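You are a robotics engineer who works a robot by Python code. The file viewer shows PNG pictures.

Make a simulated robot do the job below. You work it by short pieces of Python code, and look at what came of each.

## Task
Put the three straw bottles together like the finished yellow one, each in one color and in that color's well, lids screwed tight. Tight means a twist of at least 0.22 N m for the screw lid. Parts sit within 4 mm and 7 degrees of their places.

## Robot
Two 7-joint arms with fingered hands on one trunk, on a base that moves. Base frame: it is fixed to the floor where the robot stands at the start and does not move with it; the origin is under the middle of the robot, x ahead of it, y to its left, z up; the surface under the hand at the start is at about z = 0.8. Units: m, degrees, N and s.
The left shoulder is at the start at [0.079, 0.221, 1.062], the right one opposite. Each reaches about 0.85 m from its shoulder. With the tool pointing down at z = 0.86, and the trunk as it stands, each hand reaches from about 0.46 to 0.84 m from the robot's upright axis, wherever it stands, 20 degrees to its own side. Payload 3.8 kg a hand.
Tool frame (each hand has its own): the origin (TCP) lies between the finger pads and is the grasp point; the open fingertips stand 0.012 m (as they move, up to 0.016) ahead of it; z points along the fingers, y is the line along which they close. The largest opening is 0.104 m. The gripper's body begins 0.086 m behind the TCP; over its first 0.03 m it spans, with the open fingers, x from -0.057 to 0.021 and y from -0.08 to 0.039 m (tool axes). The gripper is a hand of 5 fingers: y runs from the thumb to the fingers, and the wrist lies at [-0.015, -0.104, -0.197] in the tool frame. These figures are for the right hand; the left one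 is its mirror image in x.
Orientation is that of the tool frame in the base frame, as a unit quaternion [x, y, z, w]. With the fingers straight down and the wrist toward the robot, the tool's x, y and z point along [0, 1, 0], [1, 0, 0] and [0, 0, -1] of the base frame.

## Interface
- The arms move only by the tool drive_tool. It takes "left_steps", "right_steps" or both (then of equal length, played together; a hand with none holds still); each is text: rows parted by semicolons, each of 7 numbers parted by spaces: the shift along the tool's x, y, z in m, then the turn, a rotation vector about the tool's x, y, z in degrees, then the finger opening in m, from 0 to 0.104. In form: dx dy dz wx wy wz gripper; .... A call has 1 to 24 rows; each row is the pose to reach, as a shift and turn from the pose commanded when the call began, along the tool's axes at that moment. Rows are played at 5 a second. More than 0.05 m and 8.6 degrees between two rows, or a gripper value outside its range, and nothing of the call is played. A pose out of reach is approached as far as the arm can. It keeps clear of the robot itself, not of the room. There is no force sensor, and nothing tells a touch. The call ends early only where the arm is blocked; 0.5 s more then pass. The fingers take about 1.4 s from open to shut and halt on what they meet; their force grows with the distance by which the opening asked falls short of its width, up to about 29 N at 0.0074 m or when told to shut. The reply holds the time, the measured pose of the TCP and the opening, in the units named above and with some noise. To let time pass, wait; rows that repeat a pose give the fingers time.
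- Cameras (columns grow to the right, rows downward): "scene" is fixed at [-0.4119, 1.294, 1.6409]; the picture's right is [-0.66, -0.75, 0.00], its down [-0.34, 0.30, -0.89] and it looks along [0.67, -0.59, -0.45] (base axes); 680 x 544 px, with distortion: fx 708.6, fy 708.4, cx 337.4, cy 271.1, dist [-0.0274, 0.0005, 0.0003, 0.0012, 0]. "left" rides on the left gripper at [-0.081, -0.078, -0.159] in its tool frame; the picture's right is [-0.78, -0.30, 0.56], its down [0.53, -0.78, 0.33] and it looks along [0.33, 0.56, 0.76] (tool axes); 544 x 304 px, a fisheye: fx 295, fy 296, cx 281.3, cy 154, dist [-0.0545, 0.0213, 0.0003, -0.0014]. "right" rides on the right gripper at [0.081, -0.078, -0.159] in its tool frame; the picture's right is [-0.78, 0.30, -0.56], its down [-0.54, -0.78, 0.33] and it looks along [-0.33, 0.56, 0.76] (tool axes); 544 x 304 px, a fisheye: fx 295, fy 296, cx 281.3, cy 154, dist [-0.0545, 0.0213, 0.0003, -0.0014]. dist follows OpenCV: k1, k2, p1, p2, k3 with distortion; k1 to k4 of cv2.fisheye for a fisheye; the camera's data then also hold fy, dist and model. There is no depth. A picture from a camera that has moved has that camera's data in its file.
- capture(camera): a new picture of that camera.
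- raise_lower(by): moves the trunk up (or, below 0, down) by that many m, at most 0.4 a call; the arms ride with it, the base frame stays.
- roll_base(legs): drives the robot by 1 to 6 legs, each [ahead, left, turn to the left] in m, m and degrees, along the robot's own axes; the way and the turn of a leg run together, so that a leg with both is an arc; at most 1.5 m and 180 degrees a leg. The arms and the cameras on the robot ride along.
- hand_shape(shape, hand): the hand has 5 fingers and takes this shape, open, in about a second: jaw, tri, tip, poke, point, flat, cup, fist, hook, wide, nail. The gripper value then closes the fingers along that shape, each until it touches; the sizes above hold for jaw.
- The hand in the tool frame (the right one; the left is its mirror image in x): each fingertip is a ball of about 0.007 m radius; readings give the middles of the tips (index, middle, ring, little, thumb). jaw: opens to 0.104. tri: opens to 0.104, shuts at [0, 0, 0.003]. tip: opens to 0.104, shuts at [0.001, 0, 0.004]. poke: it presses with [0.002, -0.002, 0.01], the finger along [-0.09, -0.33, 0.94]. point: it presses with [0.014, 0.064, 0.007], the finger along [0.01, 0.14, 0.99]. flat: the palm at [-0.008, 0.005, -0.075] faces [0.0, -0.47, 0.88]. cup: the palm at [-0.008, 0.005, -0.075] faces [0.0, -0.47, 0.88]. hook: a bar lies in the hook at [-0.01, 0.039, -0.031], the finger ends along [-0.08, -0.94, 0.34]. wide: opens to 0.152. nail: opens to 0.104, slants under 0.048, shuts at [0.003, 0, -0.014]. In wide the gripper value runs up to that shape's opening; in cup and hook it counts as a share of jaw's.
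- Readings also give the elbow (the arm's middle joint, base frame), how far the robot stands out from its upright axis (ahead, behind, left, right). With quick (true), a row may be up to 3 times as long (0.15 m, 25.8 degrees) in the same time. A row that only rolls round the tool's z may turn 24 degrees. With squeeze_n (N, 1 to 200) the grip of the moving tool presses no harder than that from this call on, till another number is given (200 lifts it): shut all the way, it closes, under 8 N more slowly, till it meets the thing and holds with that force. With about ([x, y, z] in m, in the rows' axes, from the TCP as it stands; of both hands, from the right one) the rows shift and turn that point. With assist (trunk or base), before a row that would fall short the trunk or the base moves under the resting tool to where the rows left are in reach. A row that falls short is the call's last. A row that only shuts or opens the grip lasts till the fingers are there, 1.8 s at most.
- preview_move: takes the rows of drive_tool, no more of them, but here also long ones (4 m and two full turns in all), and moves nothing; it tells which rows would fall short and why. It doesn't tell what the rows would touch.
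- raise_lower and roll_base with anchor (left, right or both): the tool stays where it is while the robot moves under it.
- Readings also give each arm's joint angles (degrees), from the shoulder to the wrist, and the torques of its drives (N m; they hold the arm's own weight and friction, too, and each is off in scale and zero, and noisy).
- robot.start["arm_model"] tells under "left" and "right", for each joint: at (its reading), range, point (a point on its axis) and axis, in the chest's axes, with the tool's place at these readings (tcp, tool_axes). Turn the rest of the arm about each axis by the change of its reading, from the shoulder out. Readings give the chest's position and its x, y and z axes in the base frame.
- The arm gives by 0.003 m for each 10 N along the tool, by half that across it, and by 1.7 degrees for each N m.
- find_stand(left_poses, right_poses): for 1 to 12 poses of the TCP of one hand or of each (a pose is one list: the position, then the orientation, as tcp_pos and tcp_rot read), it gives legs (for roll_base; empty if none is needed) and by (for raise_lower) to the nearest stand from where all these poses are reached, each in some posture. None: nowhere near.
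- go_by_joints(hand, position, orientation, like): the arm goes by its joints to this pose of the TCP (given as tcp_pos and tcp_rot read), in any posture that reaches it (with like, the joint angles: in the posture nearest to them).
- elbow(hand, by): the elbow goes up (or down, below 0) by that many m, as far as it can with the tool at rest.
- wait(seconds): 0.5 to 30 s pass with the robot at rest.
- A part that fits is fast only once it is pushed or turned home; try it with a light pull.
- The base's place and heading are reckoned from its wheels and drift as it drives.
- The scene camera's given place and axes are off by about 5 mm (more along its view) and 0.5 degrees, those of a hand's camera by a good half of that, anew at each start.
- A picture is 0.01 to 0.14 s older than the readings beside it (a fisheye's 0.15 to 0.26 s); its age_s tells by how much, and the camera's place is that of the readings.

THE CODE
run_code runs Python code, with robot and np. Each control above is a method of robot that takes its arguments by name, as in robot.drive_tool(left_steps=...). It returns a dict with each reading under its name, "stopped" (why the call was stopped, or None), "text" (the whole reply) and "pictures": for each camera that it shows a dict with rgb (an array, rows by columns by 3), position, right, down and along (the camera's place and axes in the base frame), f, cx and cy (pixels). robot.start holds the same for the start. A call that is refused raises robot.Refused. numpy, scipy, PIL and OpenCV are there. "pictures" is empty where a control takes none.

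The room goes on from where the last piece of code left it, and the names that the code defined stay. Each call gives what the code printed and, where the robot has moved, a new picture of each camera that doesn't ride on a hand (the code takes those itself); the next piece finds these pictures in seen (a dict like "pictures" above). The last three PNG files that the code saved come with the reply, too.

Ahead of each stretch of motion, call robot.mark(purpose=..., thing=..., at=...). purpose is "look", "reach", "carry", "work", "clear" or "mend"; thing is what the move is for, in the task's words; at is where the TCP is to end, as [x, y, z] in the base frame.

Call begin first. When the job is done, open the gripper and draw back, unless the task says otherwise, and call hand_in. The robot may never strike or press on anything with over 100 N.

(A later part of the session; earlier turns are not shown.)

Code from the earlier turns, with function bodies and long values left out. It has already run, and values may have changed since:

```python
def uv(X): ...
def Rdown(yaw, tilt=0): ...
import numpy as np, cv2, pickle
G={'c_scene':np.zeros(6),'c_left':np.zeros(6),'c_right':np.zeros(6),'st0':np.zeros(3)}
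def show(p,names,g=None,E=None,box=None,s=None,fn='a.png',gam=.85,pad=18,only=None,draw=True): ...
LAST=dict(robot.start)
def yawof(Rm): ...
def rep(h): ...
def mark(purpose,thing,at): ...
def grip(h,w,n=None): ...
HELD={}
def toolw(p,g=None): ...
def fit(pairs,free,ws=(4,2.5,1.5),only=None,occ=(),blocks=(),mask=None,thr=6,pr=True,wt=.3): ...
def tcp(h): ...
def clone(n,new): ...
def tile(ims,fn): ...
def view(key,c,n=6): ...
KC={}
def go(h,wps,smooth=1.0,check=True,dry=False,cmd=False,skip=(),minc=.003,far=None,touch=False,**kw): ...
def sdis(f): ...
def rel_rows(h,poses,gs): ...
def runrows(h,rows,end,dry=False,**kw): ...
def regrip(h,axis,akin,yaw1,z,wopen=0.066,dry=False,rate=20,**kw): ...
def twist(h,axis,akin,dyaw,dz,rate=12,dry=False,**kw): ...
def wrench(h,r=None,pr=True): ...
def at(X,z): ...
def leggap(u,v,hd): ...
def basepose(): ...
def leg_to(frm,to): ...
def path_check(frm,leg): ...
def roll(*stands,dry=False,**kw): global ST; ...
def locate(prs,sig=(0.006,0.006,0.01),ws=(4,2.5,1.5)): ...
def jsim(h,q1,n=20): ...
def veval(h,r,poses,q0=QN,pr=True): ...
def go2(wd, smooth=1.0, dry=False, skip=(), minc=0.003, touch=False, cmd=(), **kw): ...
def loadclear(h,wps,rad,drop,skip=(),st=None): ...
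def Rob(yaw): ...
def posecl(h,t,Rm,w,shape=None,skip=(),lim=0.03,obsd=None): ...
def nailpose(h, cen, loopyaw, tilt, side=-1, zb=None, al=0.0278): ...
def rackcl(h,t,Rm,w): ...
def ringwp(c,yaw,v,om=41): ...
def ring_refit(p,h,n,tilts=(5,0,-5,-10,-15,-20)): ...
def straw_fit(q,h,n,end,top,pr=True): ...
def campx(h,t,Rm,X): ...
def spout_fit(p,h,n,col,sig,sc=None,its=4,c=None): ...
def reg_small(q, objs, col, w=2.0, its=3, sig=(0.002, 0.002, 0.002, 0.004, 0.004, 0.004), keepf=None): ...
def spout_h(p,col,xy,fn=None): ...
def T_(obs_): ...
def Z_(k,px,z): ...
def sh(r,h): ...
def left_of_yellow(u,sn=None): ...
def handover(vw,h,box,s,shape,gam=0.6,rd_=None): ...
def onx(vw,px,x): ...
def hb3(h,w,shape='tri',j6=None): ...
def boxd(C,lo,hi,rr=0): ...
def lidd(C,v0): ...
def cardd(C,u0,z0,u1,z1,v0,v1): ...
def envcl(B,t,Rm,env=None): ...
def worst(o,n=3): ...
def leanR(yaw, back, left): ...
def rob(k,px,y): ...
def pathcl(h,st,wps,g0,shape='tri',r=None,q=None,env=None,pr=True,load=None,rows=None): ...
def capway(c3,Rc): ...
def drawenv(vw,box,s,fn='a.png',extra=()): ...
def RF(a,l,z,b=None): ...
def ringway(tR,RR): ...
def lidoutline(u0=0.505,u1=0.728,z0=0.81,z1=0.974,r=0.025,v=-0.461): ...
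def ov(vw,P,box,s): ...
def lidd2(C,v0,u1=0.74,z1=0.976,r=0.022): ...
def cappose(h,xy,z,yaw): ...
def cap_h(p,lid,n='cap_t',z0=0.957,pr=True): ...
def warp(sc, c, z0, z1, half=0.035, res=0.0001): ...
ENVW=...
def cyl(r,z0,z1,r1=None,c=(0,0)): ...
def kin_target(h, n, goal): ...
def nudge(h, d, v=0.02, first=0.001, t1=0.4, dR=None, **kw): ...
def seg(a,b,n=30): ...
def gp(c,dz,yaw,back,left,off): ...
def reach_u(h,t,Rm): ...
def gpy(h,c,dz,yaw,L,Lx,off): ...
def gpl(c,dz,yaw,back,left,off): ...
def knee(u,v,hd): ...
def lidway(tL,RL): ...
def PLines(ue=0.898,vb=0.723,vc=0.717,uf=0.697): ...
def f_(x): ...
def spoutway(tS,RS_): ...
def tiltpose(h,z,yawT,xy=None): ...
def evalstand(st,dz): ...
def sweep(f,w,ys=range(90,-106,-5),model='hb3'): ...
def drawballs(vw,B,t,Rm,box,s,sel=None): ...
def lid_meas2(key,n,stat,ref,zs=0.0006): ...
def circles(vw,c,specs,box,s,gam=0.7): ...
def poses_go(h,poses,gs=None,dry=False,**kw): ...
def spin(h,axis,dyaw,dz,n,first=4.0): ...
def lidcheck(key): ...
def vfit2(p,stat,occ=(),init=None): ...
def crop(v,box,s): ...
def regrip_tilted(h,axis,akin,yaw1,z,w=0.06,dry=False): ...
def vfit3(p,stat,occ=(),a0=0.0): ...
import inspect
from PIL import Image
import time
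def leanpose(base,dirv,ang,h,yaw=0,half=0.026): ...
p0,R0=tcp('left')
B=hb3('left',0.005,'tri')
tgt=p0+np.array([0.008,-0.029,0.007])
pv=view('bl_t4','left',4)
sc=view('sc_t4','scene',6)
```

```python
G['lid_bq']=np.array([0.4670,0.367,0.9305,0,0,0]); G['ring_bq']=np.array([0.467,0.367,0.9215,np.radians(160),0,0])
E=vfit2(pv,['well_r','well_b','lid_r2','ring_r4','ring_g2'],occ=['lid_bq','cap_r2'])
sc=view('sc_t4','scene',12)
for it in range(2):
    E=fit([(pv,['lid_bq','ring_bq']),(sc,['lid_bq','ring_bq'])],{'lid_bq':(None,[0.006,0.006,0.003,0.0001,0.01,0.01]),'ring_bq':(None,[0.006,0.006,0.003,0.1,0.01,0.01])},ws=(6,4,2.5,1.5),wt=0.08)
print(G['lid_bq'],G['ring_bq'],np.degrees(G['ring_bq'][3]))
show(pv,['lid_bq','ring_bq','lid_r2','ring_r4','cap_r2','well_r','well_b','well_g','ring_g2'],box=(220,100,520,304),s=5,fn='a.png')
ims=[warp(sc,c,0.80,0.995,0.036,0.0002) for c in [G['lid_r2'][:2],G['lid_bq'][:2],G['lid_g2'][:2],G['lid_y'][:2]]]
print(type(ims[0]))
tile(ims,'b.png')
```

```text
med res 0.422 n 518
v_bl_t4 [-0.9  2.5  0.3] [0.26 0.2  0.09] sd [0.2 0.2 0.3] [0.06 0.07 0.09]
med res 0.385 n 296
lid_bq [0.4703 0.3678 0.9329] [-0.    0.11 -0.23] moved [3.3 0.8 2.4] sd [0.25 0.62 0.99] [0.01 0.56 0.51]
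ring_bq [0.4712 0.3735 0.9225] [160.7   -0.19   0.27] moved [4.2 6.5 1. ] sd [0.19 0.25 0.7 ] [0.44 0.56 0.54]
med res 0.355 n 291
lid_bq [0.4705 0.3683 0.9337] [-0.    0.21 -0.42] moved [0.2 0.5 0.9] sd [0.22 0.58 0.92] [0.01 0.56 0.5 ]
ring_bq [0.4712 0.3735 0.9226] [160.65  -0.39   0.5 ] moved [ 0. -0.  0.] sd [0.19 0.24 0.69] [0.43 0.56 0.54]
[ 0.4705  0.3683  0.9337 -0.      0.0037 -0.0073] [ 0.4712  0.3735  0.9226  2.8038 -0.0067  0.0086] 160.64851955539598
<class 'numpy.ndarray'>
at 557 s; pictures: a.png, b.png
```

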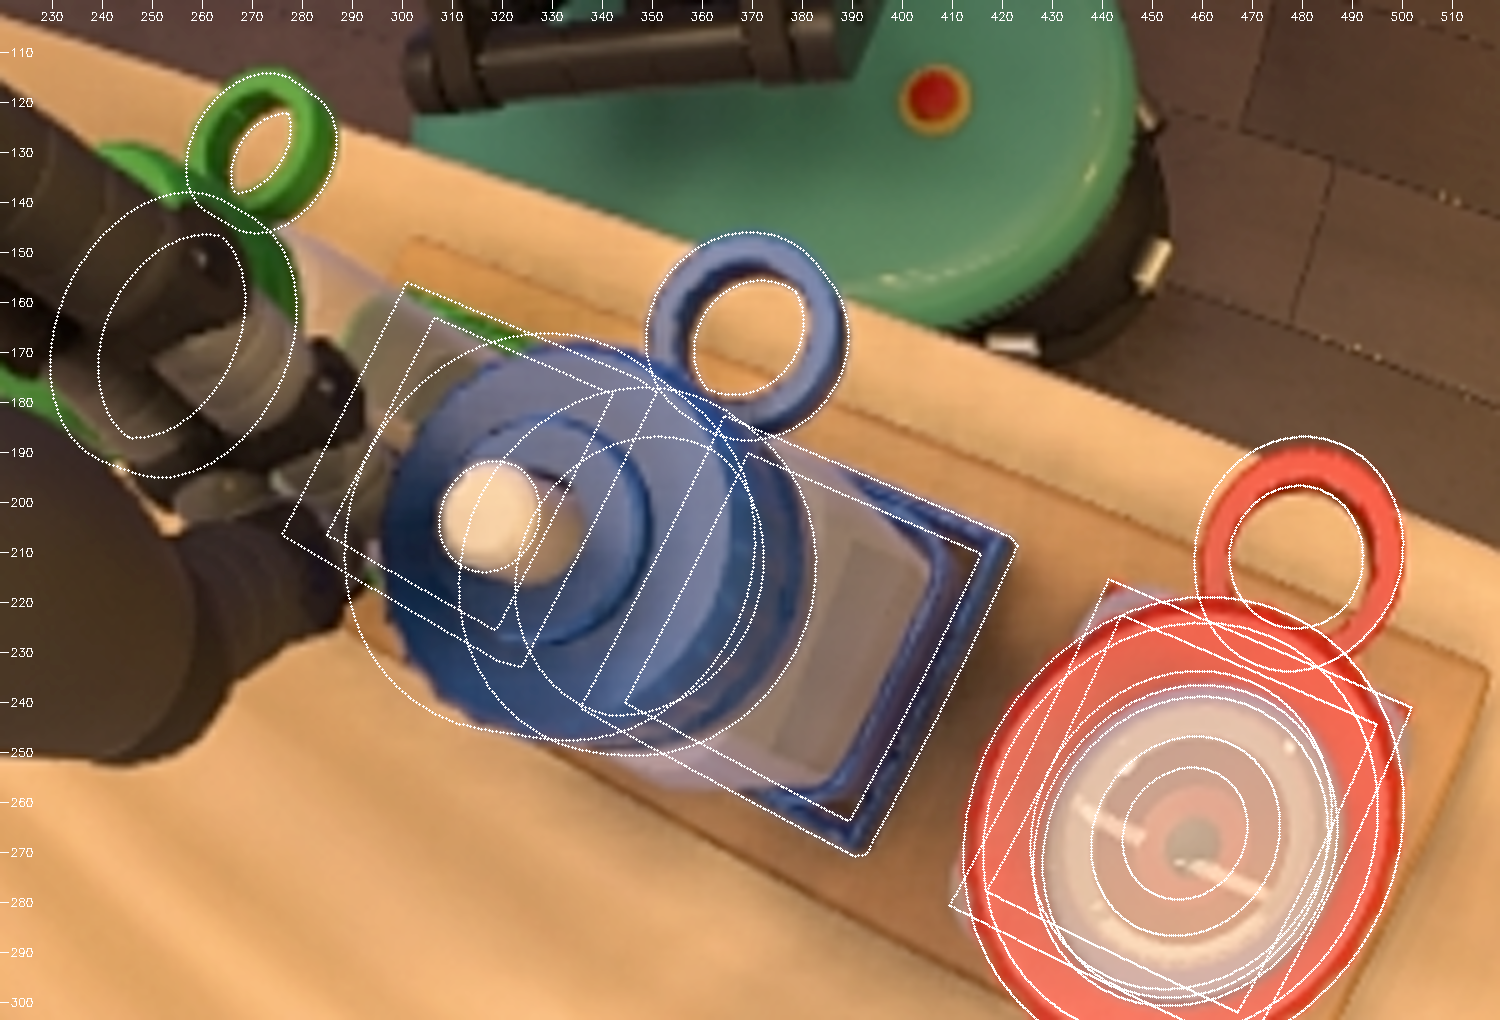

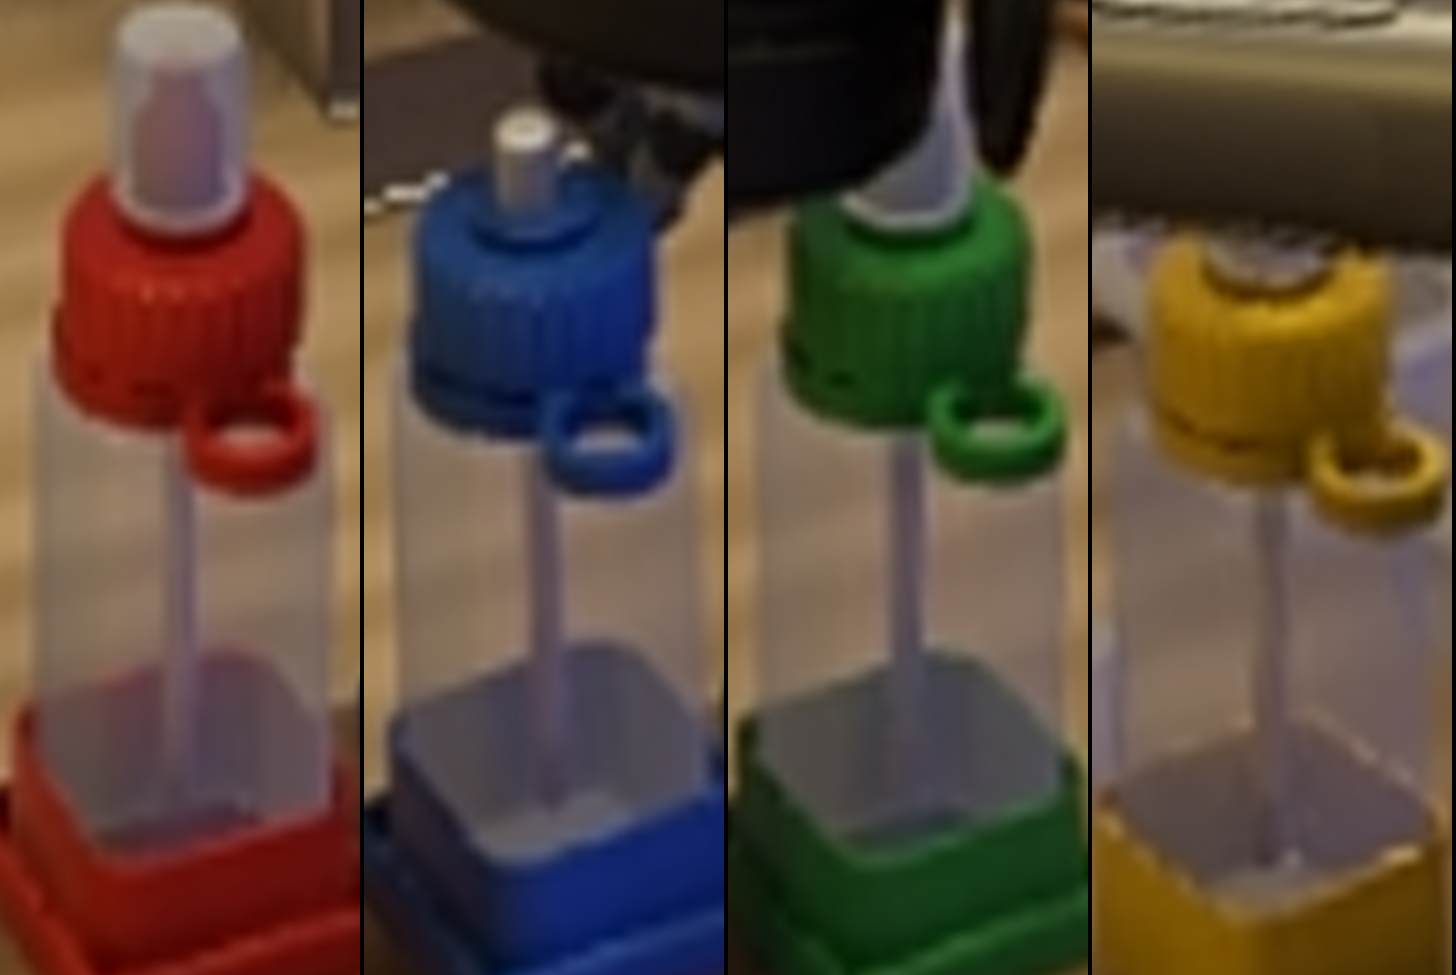

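```python
for k in ['cap_gg','bottle_g_lid','ring_g_loop','bottle_g']: print(k, ENVW[k])
print(sdis(pathcl)[:2500])
print(sdis(regrip)[:2500])
```

```text
cap_gg <function cyl.<locals>.<lambda> at 0x7f5a71f94b80>
bottle_g_lid <function cyl.<locals>.<lambda> at 0x7f5a71f97380>
ring_g_loop <function cyl.<locals>.<lambda> at 0x7f5a71f94e00>
bottle_g <function cyl.<locals>.<lambda> at 0x7f5a71f97f60>
rows POP_JUMP_IF_NOT_NONE:to L1 plan BUILD_LIST:0 st LIST_EXTEND:1 g0 LIST_APPEND:1 wps LIST_APPEND:1 CALL_INTRINSIC_1:INTRINSIC_LIST_TO_TUPLE CALL_FUNCTION_EX:0 JUMP_FORWARD:to L2 rows ->rows np .vstack|self np .r_ np .zeros|self #6 call1 g0 BUILD_TUPLE:2 [] rows BUILD_LIST:2 call1 ->rr rr GET_ITER: LOAD_FAST_AND_CLEAR:x SWAP:2 BUILD_LIST:0 SWAP:2 GET_ITER: FOR_ITER:to L5 STORE_FAST_LOAD_FAST:x, st #0 [] st #1 [] x #None #3 BINARY_SLICE: op@ op+ st #1 [] rv np .radians|self x #3 #6 BINARY_SLICE: call1 call1 op@ BUILD_TUPLE:2 LIST_APPEND:2 JUMP_BACKWARD:to L4 END_FOR: POP_TOP: ->poses ->x iksim LOAD_FAST_LOAD_FAST:h, poses LOAD_FAST_LOAD_FAST:r, q call4 ->sim stT ST G call2 UNPACK_SEQUENCE:2 ->A ->tt BUILD_MAP:0 ->res enumerate zip LOAD_FAST_LOAD_FAST:poses, sim call2 call1 GET_ITER: EXTENDED_ARG:1 FOR_ITER:to L18 UNPACK_SEQUENCE:2 ->i UNPACK_SEQUENCE:2 UNPACK_SEQUENCE:2 ->t ->Rm UNPACK_SEQUENCE:3 ->qq ->pt ->err pt A .T op@ tt op+ ->pt Rm .T pt #5 [] pt #4 [] op- op@ ->f np .cross|self f BUILD_LIST:0 #(0, 0.62, 0.78) LIST_EXTEND:1 call2 ->j6 j6 np .linalg .norm|self j6 call1 op/= ->j6 hb3 h max rr i #6 BUILD_TUPLE:2 [] load COPY:1 TO_BOOL: POP_JUMP_IF_TRUE:to L8 POP_TOP: #0.0 call2 shape j6 call4 ->B B np .linspace|self #0.05 #1 #10 call3 GET_ITER: LOAD_FAST_AND_CLEAR:f_ SWAP:2 BUILD_LIST:0 SWAP:2 GET_ITER: L10::to L13 ->f_ #'forearm' Rm .T pt #5 [] pt #4 [] pt #5 [] op- f_ op*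 op+ t op- op@ f_ #0.75 COMPARE_OP:bool(<) POP_JUMP_IF_FALSE:to L11 #0.025 JUMP_FORWARD:to L12 L11::0.04 L12::3 LIST_APPEND:2 JUMP_BACKWARD:to L10 L13::END_FOR POP_TOP: L14::2 ->f_ #'forearm' Rm .T pt #4 [] pt #3 [] op+ #2 op/ t op- op@ #0.045 BUILD_TUPLE:3 #'elbow' Rm .T pt #3 [] t op- op@ #0.072 BUILD_TUPLE:3 BUILD_LIST:2 op+ op+= ->B envcl B t Rm env call4 .items|self call0 GET_ITER: L15::to L17 UNPACK_SEQUENCE:2 ->k ->v k res CONTAINS_OP:1 POP_JUMP_IF_TRUE:to L16 v #0 [] res k [] #0 [] COMPARE_OP:bool(<) POP_JUMP_IF_TRUE:to L16 JUMP_BACKWARD:to L15 L16::v #0 [] v #1 [] i BUILD_TUPLE:3 res k STORE_SUBSCR: JUMP_BACKWARD:to L15 L17::END_FOR POP_TOP: EXTENDED_ARG:1 JUMP_BACKWARD:to L7 L18::END_FOR POP_TOP: max #<code object <genexpr> at 0x7f5a78789a30, file "code274", line 11> MAKE_FUNCTION: sim GET_ITER: call0 call1 ->e pr TO_BOOL: POP_JUMP_IF_FALSE:to L23 print #'  ' len rows call1 #'rows' sorted res .items|self call0 GET_ITER: LOAD_FAST_AND_CLEAR:k LOAD_FAST_AND_CLEAR:v SWAP:3 L19::0 SWAP:2 GET_ITER: L20::to L21 UNPACK_SEQUENCE:2 ->k ->v v #0 [] k v #1 [] v #2 [] BUILD_TUPLE:4 LI
KC h [] UNPACK_SEQUENCE:2 STORE_FAST_STORE_FAST:p0, R0 yawof R0 call1 ->y0 LOAD_FAST_LOAD_FAST:y0, yaw1 COMPARE_OP:bool(>) POP_JUMP_IF_FALSE:to L2 y0 #360 op-= STORE_FAST_LOAD_FAST:y0, y0 yaw1 COMPARE_OP:bool(>) POP_JUMP_IF_FALSE:to L2 JUMP_BACKWARD:to L1 y0 ramp LOAD_FAST_LOAD_FAST:yaw1, y0 op- rate call2 op+ ->ys np .r_ axis #None #2 BINARY_SLICE: z BUILD_TUPLE:2 [] Rdown yaw1 call1 np .r_ akin #None #2 BINARY_SLICE: #0 BUILD_TUPLE:2 [] op@ op- ->tend np .r_ axis #None #2 BINARY_SLICE: z BUILD_TUPLE:2 [] ->tmid LOAD_FAST_LOAD_FAST:p0, R0 BUILD_TUPLE:2 BUILD_LIST:1 ys #None #-1 BINARY_SLICE: GET_ITER: LOAD_FAST_AND_CLEAR:y SWAP:2 BUILD_LIST:0 SWAP:2 GET_ITER: FOR_ITER:to L5 STORE_FAST_LOAD_FAST:y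, tmid Rdown y call1 BUILD_TUPLE:2 LIST_APPEND:2 JUMP_BACKWARD:to L4 END_FOR: POP_TOP: SWAP:2 ->y op+ tend Rdown yaw1 call1 BUILD_TUPLE:2 BUILD_LIST:1 #2 op* op+ ->poses wopen BUILD_LIST:1 len poses call1 #1 op- op* #0.0 BUILD_LIST:1 op+ ->gs runrows h rel_rows h poses gs call3 poses #-1 [] dry BUILD_TUPLE:4 BUILD_MAP:0 kw DICT_MERGE:1 CALL_FUNCTION_EX:1 RETURN_VALUE: SWAP:2 POP_TOP: SWAP:2 ->y RERAISE:0
at 557 s; pictures: none, as the robot has not moved
```

```python
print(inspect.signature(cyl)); print(sdis(cyl)[:600])
print([c.cell_contents for c in ENVW['cap_gg'].__closure__],[c.cell_contents for c in ENVW['bottle_g_lid'].__closure__],[c.cell_contents for c in ENVW['ring_g_loop'].__closure__], ENVW['cap_gg'].__code__.co_freevars)
```

```text
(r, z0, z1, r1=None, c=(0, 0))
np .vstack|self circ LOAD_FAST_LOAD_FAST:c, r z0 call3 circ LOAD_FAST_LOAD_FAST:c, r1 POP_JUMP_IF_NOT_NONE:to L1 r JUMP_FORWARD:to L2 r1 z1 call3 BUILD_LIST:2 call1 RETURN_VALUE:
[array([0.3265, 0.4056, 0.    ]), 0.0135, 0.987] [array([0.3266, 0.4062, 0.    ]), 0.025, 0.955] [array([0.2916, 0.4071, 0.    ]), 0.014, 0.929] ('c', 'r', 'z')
at 557 s; pictures: none, as the robot has not moved
```

```python
import types
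f0=ENVW['cap_gg']
def ecyl(xy,r_,z_):
    c_=uv(np.r_[xy[:2],0])
    return types.FunctionType(f0.__code__,f0.__globals__,closure=(types.CellType(c_),types.CellType(r_),types.CellType(z_)))
print(uv(np.r_[G['lid_g2'][:2],0]))
ENVB=dict(ENVW); ENVB['blue_lid']=ecyl([0.4675,0.366],0.0205,0.953); ENVB['blue_stub']=ecyl([0.4675,0.366],0.005,0.969); ENVB['blue_loop']=ecyl(np.array([0.4675,0.366])+0.035*np.array([np.cos(np.radians(160)),np.sin(np.radians(160))]),0.014,0.929)
p0,R0=tcp('left'); print(p0)
for yw in [-40,-60,-75,-90]:
    wps=[(p0+[0.001,-0.003,0.02],R0,0.0,0.04),(np.array([0.470,0.345,0.993]),Rdown(-140),0.01,0.06),(np.array([0.4675,0.366,0.995]),Rdown(yw),0.06,0.06,42),(np.array([0.4675,0.366,0.943]),Rdown(yw),0.06,0.06)]
    print(yw); o=pathcl('left',(p0,R0),wps,0.0,'tri',env=ENVB)
```

```text
[0.3265 0.4056 0.    ]
[0.4745 0.338  0.9501]
-40
   24 rows [(-3, 'blue_lid', 'finger', 0), (3, 'blue_loop', 'thumb', 24), (8, 'cap_gg', 'curl', 0), (11, 'bottle_g_lid', 'finger', 0)] q [ 114.   80. -105.  121.   93.  -51.   -1.] elbow [-0.081  0.637  1.149] ikerr 0.0002
-60
   21 rows [(-3, 'blue_lid', 'finger', 0), (8, 'blue_loop', 'thumb', 21), (8, 'cap_gg', 'curl', 0), (11, 'bottle_g_lid', 'finger', 0)] q [ 113.   76. -105.  113.  111.  -55.  -32.] elbow [-0.064  0.637  1.152] ikerr 0.0002
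-75
   19 rows [(-3, 'blue_lid', 'finger', 0), (8, 'cap_gg', 'curl', 0), (11, 'bottle_g_lid', 'finger', 0), (13, 'blue_stub', 'finger', 0)] q [ 112.   72. -105.  106.  121.  -61.  -51.] elbow [-0.044  0.637  1.155] ikerr 0.0002
-90
   18 rows [(-3, 'blue_lid', 'finger', 0), (7, 'bottle_g_lid', 'finger', 17), (8, 'cap_gg', 'curl', 0), (13, 'blue_stub', 'finger', 0)] q [ 111.   67. -104.   99.  128.  -70.  -68.] elbow [-0.019  0.634  1.158] ikerr 0.0002
at 557 s; pictures: none, as the robot has not moved
```

```python
yw=-70
wps=[(p0+[0.001,-0.003,0.02],R0,0.0,0.035),(np.array([0.470,0.346,0.992]),Rdown(-138),0.012,0.06),(np.array([0.4675,0.366,0.992]),Rdown(-90),0.06,0.06,42),(np.array([0.4675,0.366,0.972]),Rdown(yw),0.06,0.06,42)]
o=pathcl('left',(p0,R0),wps,0.0,'tri',env=ENVB)
mark('mend','blue lid',[0.4675,0.366,0.972])
r=go('left',wps,check=False,far=False,squeeze_n=14)
time.sleep(0.5)
pv=view('bl_t5','left',5)
sc=view('sc_t5','scene',8)
G['lid_bq']=np.array([0.4675,0.366,0.9302,0,0,0]); G['ring_bq']=np.array([0.4675,0.366,0.9215,np.radians(160),0,0])
show(pv,['lid_bq','ring_bq','lid_r2','ring_r4','lid_g2','well_r','well_b','well_g','ring_g2'],box=(150,20,544,304),s=4,fn='a.png')
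show(sc,['lid_bq','ring_bq','lid_r2','ring_r4','well_r','well_b','well_g','ring_g2'],box=(330,265,470,375),s=9,fn='b.png')
```

```text
16 rows [(-3, 'blue_lid', 'finger', 0), (8, 'cap_gg', 'curl', 0), (11, 'bottle_g_lid', 'finger', 0), (13, 'blue_stub', 'finger', 0)] q [ 116.   73. -104.  108.  120.  -62.  -44.] elbow [-0.051  0.637  1.161] ikerr 0.0001
left t=560.6 tcp [0.4672 0.3651 0.9712] yaw -70.35 tilt [-0.27 -0.09] grip 0.0594 q [116.2, 73.3, -104.0, 107.7, 120.2, -62.6, -43.7] tq [10.81, -1.95, 7.49, -0.48, 0.43, 0.65, -0.02]
   actual-aim uvz mm [ 0.  -0.9 -0.8] deg [-0.17  0.23 -0.35] | actual-cmd [-0.4  0.4 -0.2] [-0.18  0.1  -0.05] elbow [0.1557, 0.6152, 1.163]
at 561 s; pictures: scene, a.png, b.png
```

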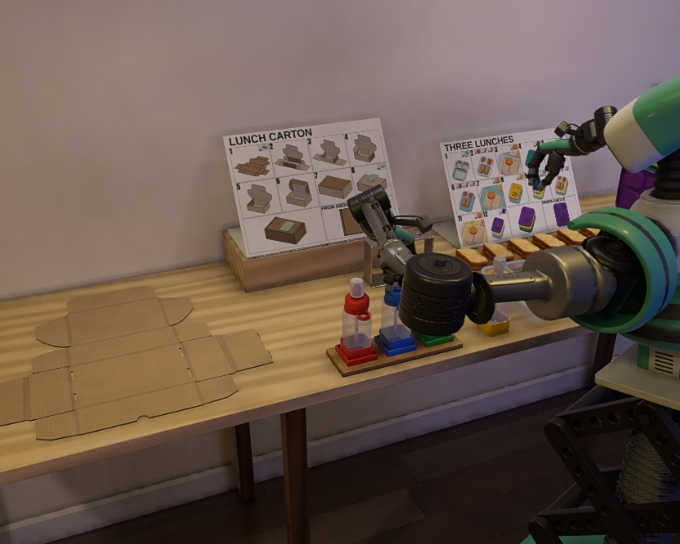

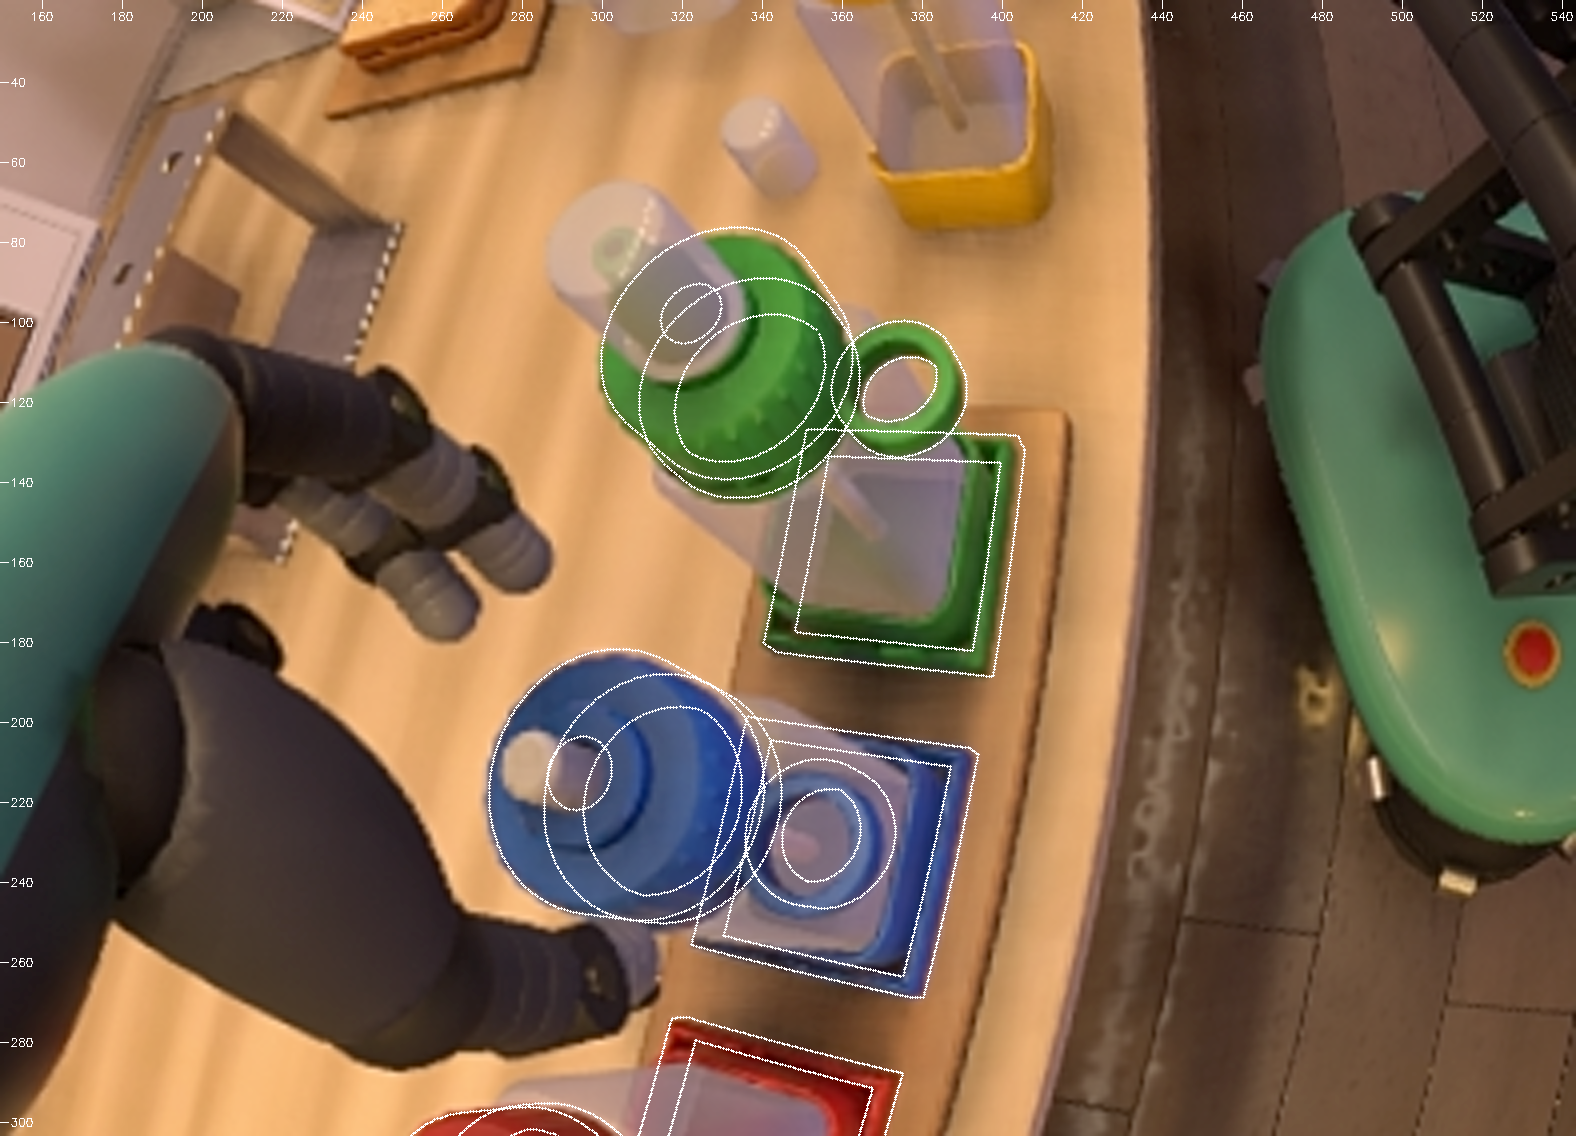

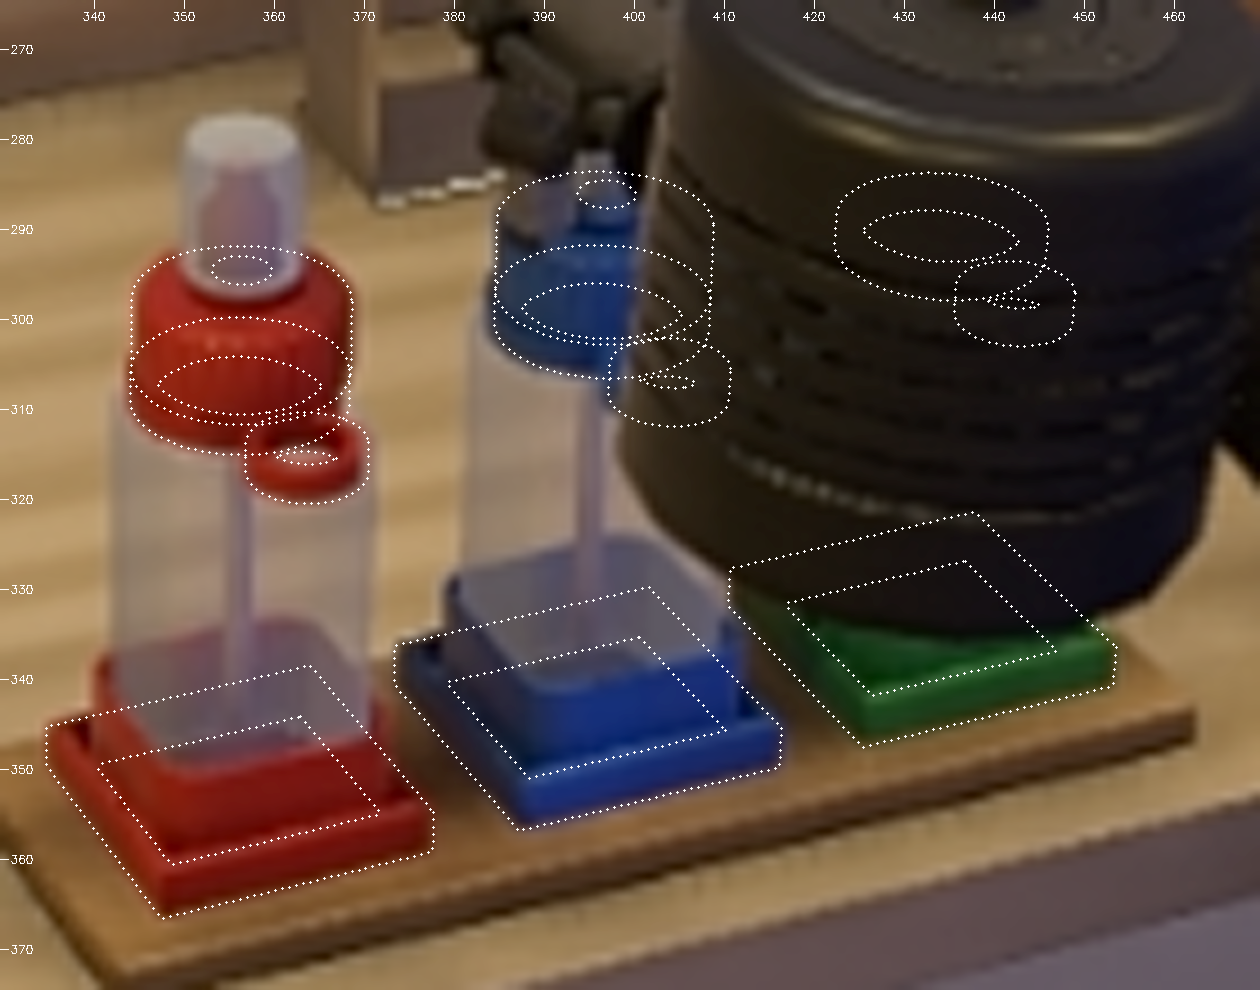

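```python
E=vfit2(pv,['well_r','well_b','well_g','lid_g2','ring_g2'],occ=['lid_bq','cap_g2','ring_bq'])
for it in range(2):
    E=fit([(pv,['lid_bq','ring_bq'])],{'lid_bq':(None,[0.003,0.003,0.0003,0.0001,0.001,0.001]),'ring_bq':(None,[0.003,0.003,0.0003,0.1,0.001,0.001])},ws=(4,2.5,1.5),wt=0.08)
print(G['lid_bq'],G['ring_bq'],np.degrees(G['ring_bq'][3]))
t_,R_=toolw(pv); print(t_, R_.T@(G['lid_bq'][:3]-t_), R_.T@(np.r_[G['lid_bq'][:2],0.943]-t_), tcp('left')[0])
show(pv,['lid_bq','ring_bq','lid_g2','well_r','well_b','well_g','ring_g2'],box=(240,60,440,290),s=5,fn='a.png')
```

```text
med res 0.364 n 396
v_bl_t5 [-0.7 -0.4  0.3] [-0.03 -0.06 -0.11] sd [0.5 0.6 0.4] [0.1  0.09 0.07]
med res 0.197 n 155
lid_bq [0.4679 0.3658 0.9302] [-0.  0.  0.] moved [ 0.4 -0.2 -0. ] sd [0.25 0.2  0.29] [0.01 0.06 0.06]
ring_bq [0.469  0.3676 0.9215] [161.37  -0.     0.  ] moved [1.5 1.6 0. ] sd [0.34 0.3  0.3 ] [0.85 0.06 0.06]
med res 0.199 n 157
lid_bq [0.468  0.3658 0.9301] [-0.  0.  0.] moved [ 0. -0. -0.] sd [0.25 0.2  0.29] [0.01 0.06 0.06]
ring_bq [0.469  0.3677 0.9215] [161.49  -0.     0.  ] moved [ 0.   0.1 -0. ] sd [0.33 0.3  0.3 ] [0.85 0.06 0.06]
[ 0.468   0.3658  0.9301 -0.      0.      0.0001] [ 0.469   0.3677  0.9215  2.8185 -0.      0.    ] 161.4863943681046
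[0.4664 0.3646 0.9714] [ 0.0021 -0.0006  0.0413] [ 0.002  -0.0006  0.0284] [0.4664 0.3646 0.9714]
at 561 s; pictures: a.png
```

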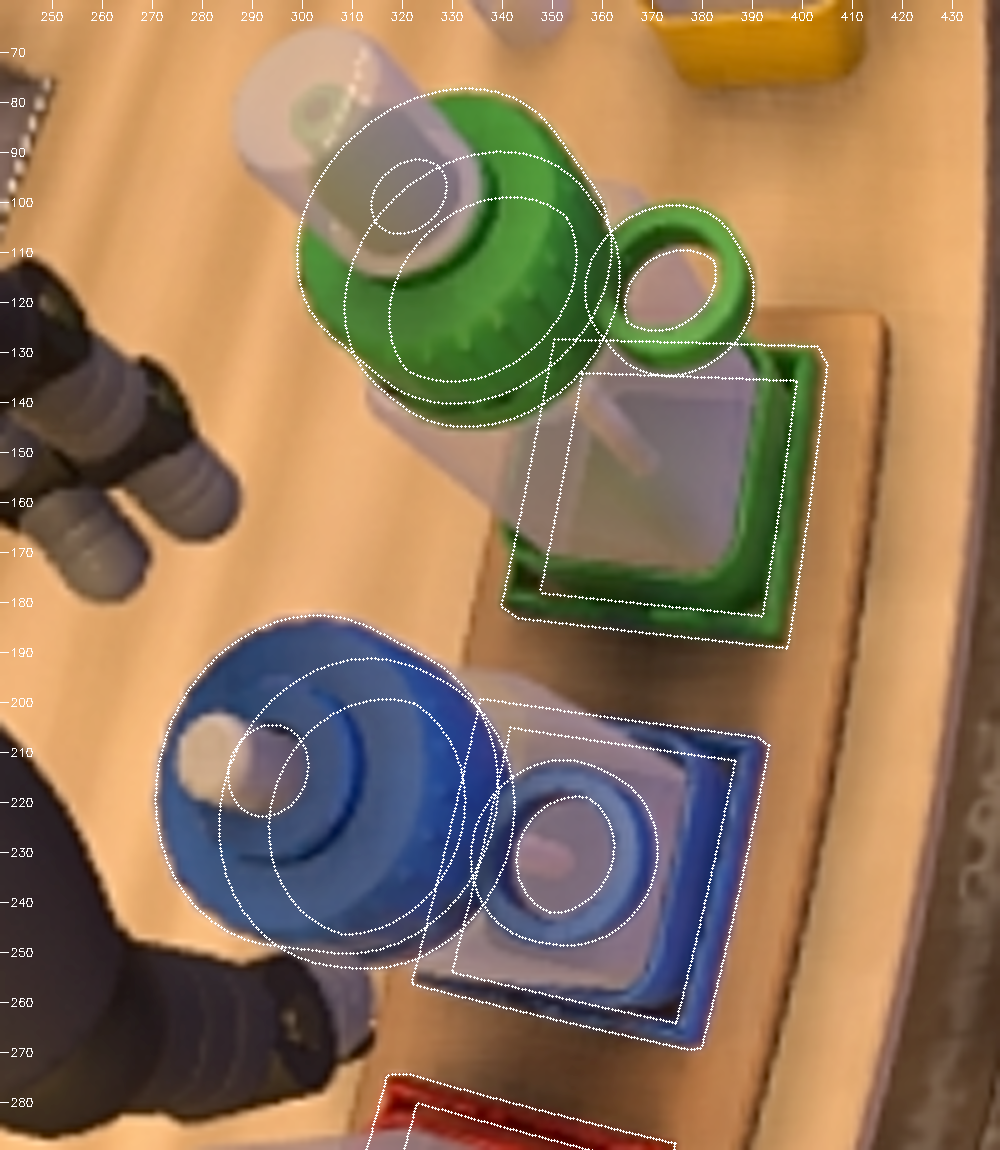

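```python
Rg=Rdown(-70)
tg=np.r_[G['lid_bq'][:2],0.9425]-Rg@np.array([0.0022,-0.0018,0])
mark('mend','blue lid',tg)
r=go('left',[(tg,Rg,0.06,0.05)],check=False,far=False,squeeze_n=14)
w0=wrench('left')
r=grip('left',0.0,14)
rep('left'); print(LAST['left_fingertips']); w1=wrench('left')
```

```text
left t=562.0 tcp [0.4669 0.3644 0.9421] yaw -69.83 tilt [0.06 0.26] grip 0.0594 q [113.0, 73.6, -105.0, 108.7, 117.9, -58.8, -44.3] tq [10.58, -1.96, 7.43, -0.22, 0.33, 0.63, 0.01]
   actual-aim uvz mm [ 0.   1.1 -0.4] deg [0.27 0.03 0.17] | actual-cmd [-0.8  0.5 -0.3] [0.19 0.12 0.01] elbow [0.1566, 0.6126, 1.1531]
F [0.5 0.2 0.6] M [ 0.    0.14 -0.09] sdMz 0.10 d [-0.61  0.23 -0.11  0.18 -0.04  0.04  0.01]
left t=564.0 tcp [0.467  0.3644 0.9423] yaw -69.84 tilt [0.07 0.26] grip 0.039 q [113.0, 73.6, -105.0, 108.7, 117.9, -58.8, -44.3] tq [11.78, -2.47, 7.97, -0.39, 0.45, 0.61, 0.01]
[[-0.009, 0.0251, 0.0041], [0.0078, 0.0274, 0.0031], [0.0248, -0.0065, -0.0632], [0.0359, -0.0066, -0.068], [-0.0001, -0.0304, 0.0034]]
left t=564.0 tcp [0.467  0.3644 0.9423] yaw -69.84 tilt [0.07 0.26] grip 0.039 q [113.0, 73.6, -105.0, 108.7, 117.9, -58.8, -44.3] tq [11.78, -2.47, 7.97, -0.39, 0.45, 0.61, 0.01]
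[[-0.009, 0.0251, 0.0041], [0.0078, 0.0274, 0.0031], [0.0248, -0.0065, -0.0632], [0.0359, -0.0066, -0.068], [-0.0001, -0.0304, 0.0034]]
F [-0.1  0.2 -1.2] M [-0.08 -0.07  0.03] sdMz 0.10 d [ 0.59 -0.28  0.43  0.01  0.08  0.02  0.01]
at 564 s; pictures: scene
```

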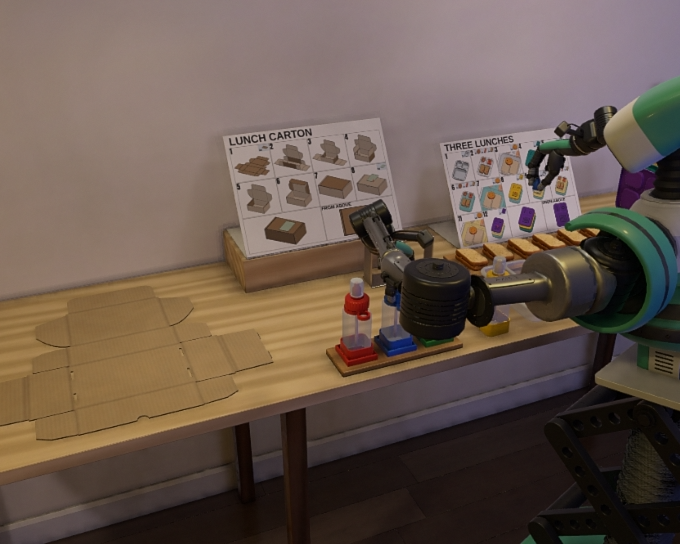

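```python
ak=np.array([0.0012,-0.001,0.013])
pk,Rk=KC['left']; axk=(pk+Rk@np.r_[ak[:2],0])[:2]
mark('work','blue lid',tcp('left')[0])
r=twist('left',axk,ak,-18,-0.0001,rate=7)
w=wrench('left')
```

```text
left t=565.1 tcp [0.4677 0.3643 0.9436] yaw -87.43 tilt [ 0.08 -0.11] grip 0.038 q [109.5, 68.3, -101.7, 100.7, 126.3, -68.6, -64.0] tq [11.92, -1.94, 7.42, 0.78, 0.86, -0.07, -0.14]
   actual-cmd mm [0.8 0.1 1.3] deg [-0.11 -0.08  0.41] stopped None tips [[-0.009, 0.0251, 0.0041], [0.0098, 0.0248, 0.0041], [0.025, -0.0047, -0.0654], [0.0369, -0.0061, -0.0713], [-0.0051, -0.0301, 0.0034]]
F [ 2.7  0.8 -0.4] M [-0.01  0.14  0.2 ] sdMz 0.11 d [-0.32 -0.26 -0.07  1.18  0.33 -0.45 -0.14]
at 565 s; pictures: scene
```

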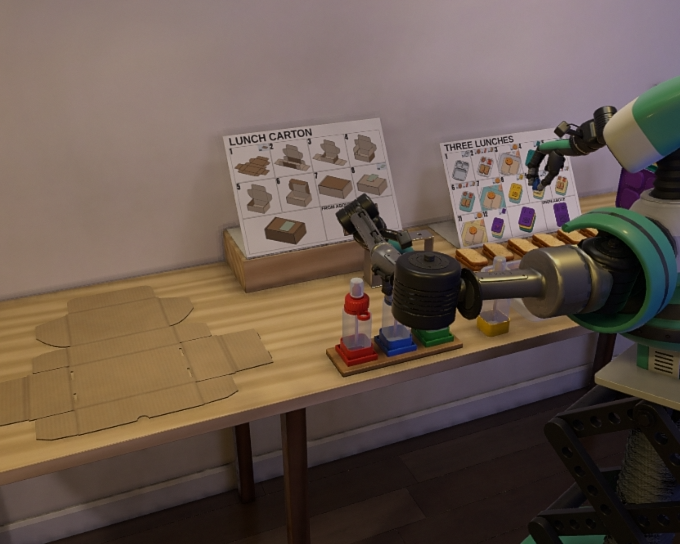

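```python
time.sleep(0.4)
pv6=view('bl_t6','left',5)
sc=view('sc_t6','scene',8)
E=vfit2(pv6,['well_r','well_b','well_g','lid_g2','ring_g2'],occ=['lid_bq','cap_g2','ring_bq'])
clone('lid_bq','lid_bq2'); clone('ring_bq','ring_bq2')
for it in range(2):
    E=fit([(pv6,['lid_bq2','ring_bq2'])],{'lid_bq2':(None,[0.003,0.003,0.0003,0.0001,0.001,0.001]),'ring_bq2':(None,[0.003,0.003,0.0003,0.1,0.001,0.001])},ws=(4,2.5,1.5),wt=0.08,pr=it==1)
t_,R_=toolw(pv6); print(t_, R_.T@(G['lid_bq2'][:3]-t_))
show(pv6,['lid_bq2','ring_bq2','lid_g2','well_r','well_b','well_g','ring_g2'],box=(220,60,440,290),s=5,fn='a.png')
Image.fromarray(sc['rgb'].astype(np.uint8)).crop((320,250,480,380)).resize((1280,1040),Image.LANCZOS).save('b.png')
c=robot.capture(camera='left'); print([k for k in c.keys()])
```

```text
med res 0.353 n 394
v_bl_t6 [ 0.4 -0.3  0.1] [ 0.07 -0.08  0.27] sd [0.4 0.5 0.3] [0.1  0.09 0.07]
med res 0.200 n 78
lid_bq2 [0.4675 0.3654 0.9302] [-0. -0.  0.] moved [-0.  0.  0.] sd [0.25 0.29 0.3 ] [0.01 0.06 0.06]
ring_bq2 [0.4685 0.3678 0.9215] [161.56  -0.     0.  ] moved [0. 0. 0.] sd [0.29 0.37 0.3 ] [5.29 0.06 0.06]
[0.4679 0.3644 0.9434] [-0.0003 -0.0011  0.0132]
['stopped', 'text', 'taken', 'pictures']
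at 565 s; pictures: a.png, b.png
```

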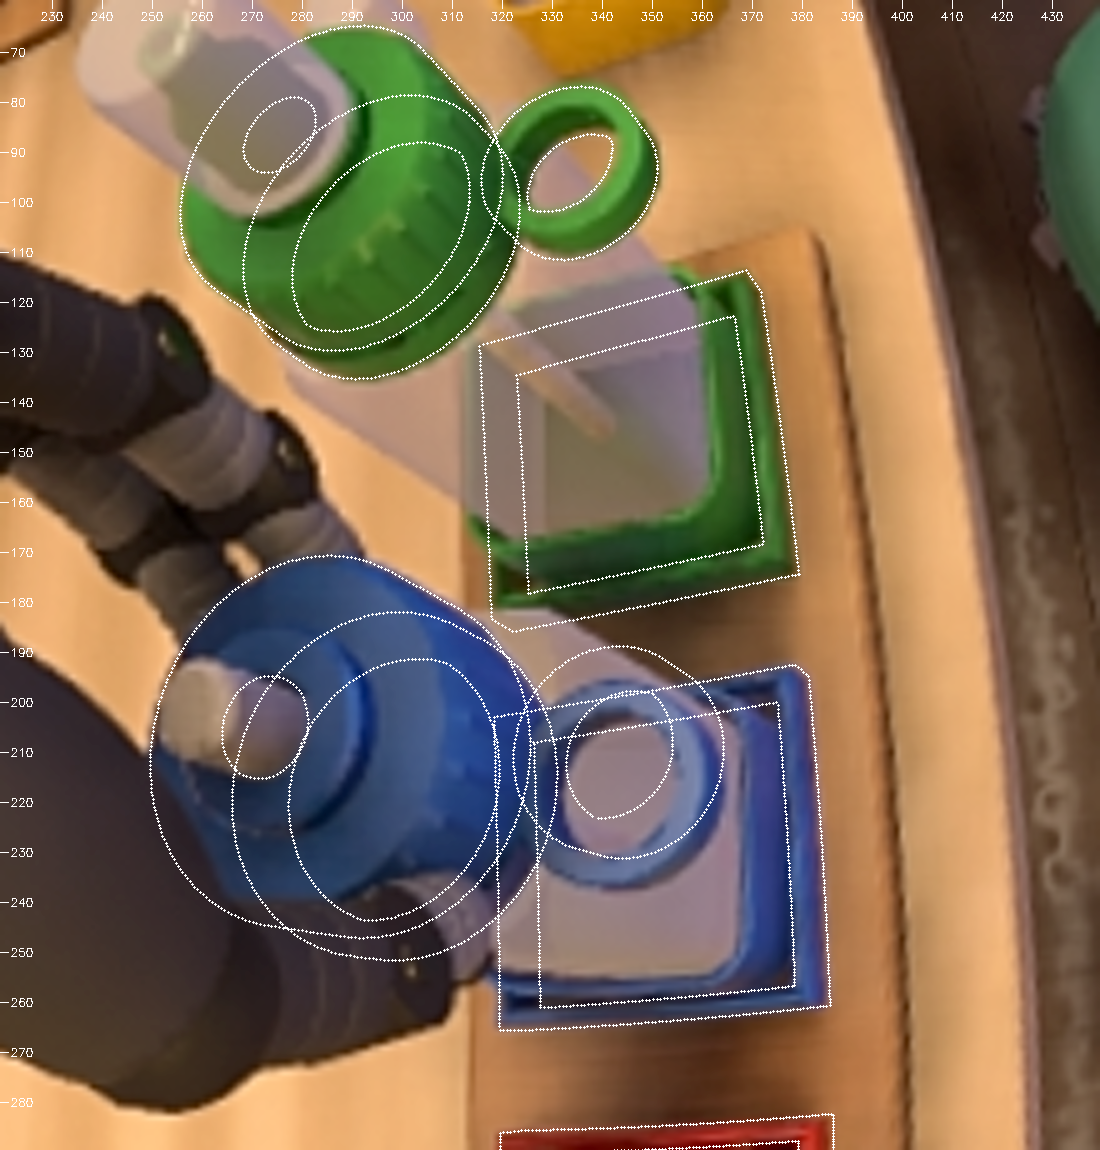

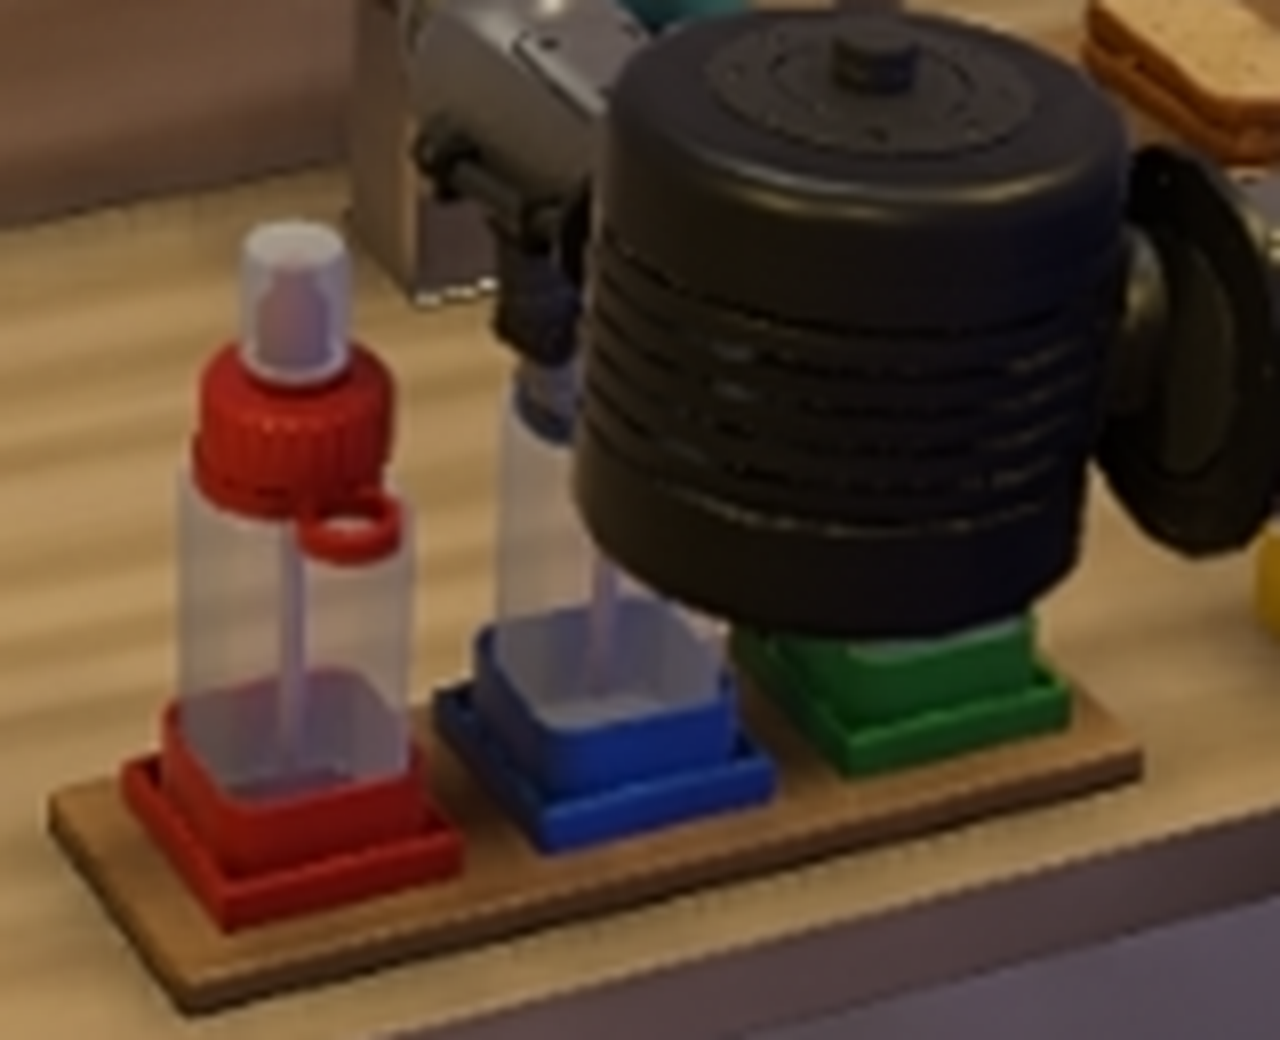

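```python
pk,Rk=KC['left']
c0=pk+Rk@np.r_[ak[:2],0]
poses=[]
for f in [0.5,1.0]:
    Rm=Rdown(yawof(Rk)-7*f); c=c0+Rk@np.array([-0.0012*f,0,0])
    poses.append((c-Rm@np.r_[ak[:2],0],Rm))
print(sdis(poses_go)[:900])
mark('work','blue lid',tcp('left')[0])
r=runrows('left',rel_rows('left',poses,[0.0]*2),poses[-1],False)
w=wrench('left')
```

```text
gs COPY:1 TO_BOOL: POP_JUMP_IF_TRUE:to L1 POP_TOP: GRIP h [] BUILD_LIST:1 len poses call1 op* ->gs runrows h rel_rows LOAD_FAST_LOAD_FAST:h, poses gs call3 poses #-1 [] dry BUILD_TUPLE:4 BUILD_MAP:0 kw DICT_MERGE:1 CALL_FUNCTION_EX:1 RETURN_VALUE:
left t=566.0 tcp [0.4651 0.3637 0.9443] yaw -94.29 tilt [ 0.16 -0.13] grip 0.0368 q [108.5, 66.3, -100.6, 98.2, 128.2, -72.7, -70.5] tq [12.53, -1.58, 8.16, -0.51, 0.61, 0.53, -0.22]
   actual-cmd mm [-0.5 -0.7  2.1] deg [-0.13 -0.16  0.54] stopped None tips [[-0.0086, 0.023, 0.0043], [0.0089, 0.0259, 0.0041], [0.025, -0.0047, -0.0654], [0.0369, -0.0061, -0.0713], [0.0, -0.0287, 0.0026]]
F [-1.2  0.1 -0.8] M [0.11 0.04 0.19] sdMz 0.11 d [-0.05 -0.05  0.71 -0.1   0.04  0.22 -0.22]
at 566 s; pictures: scene
```

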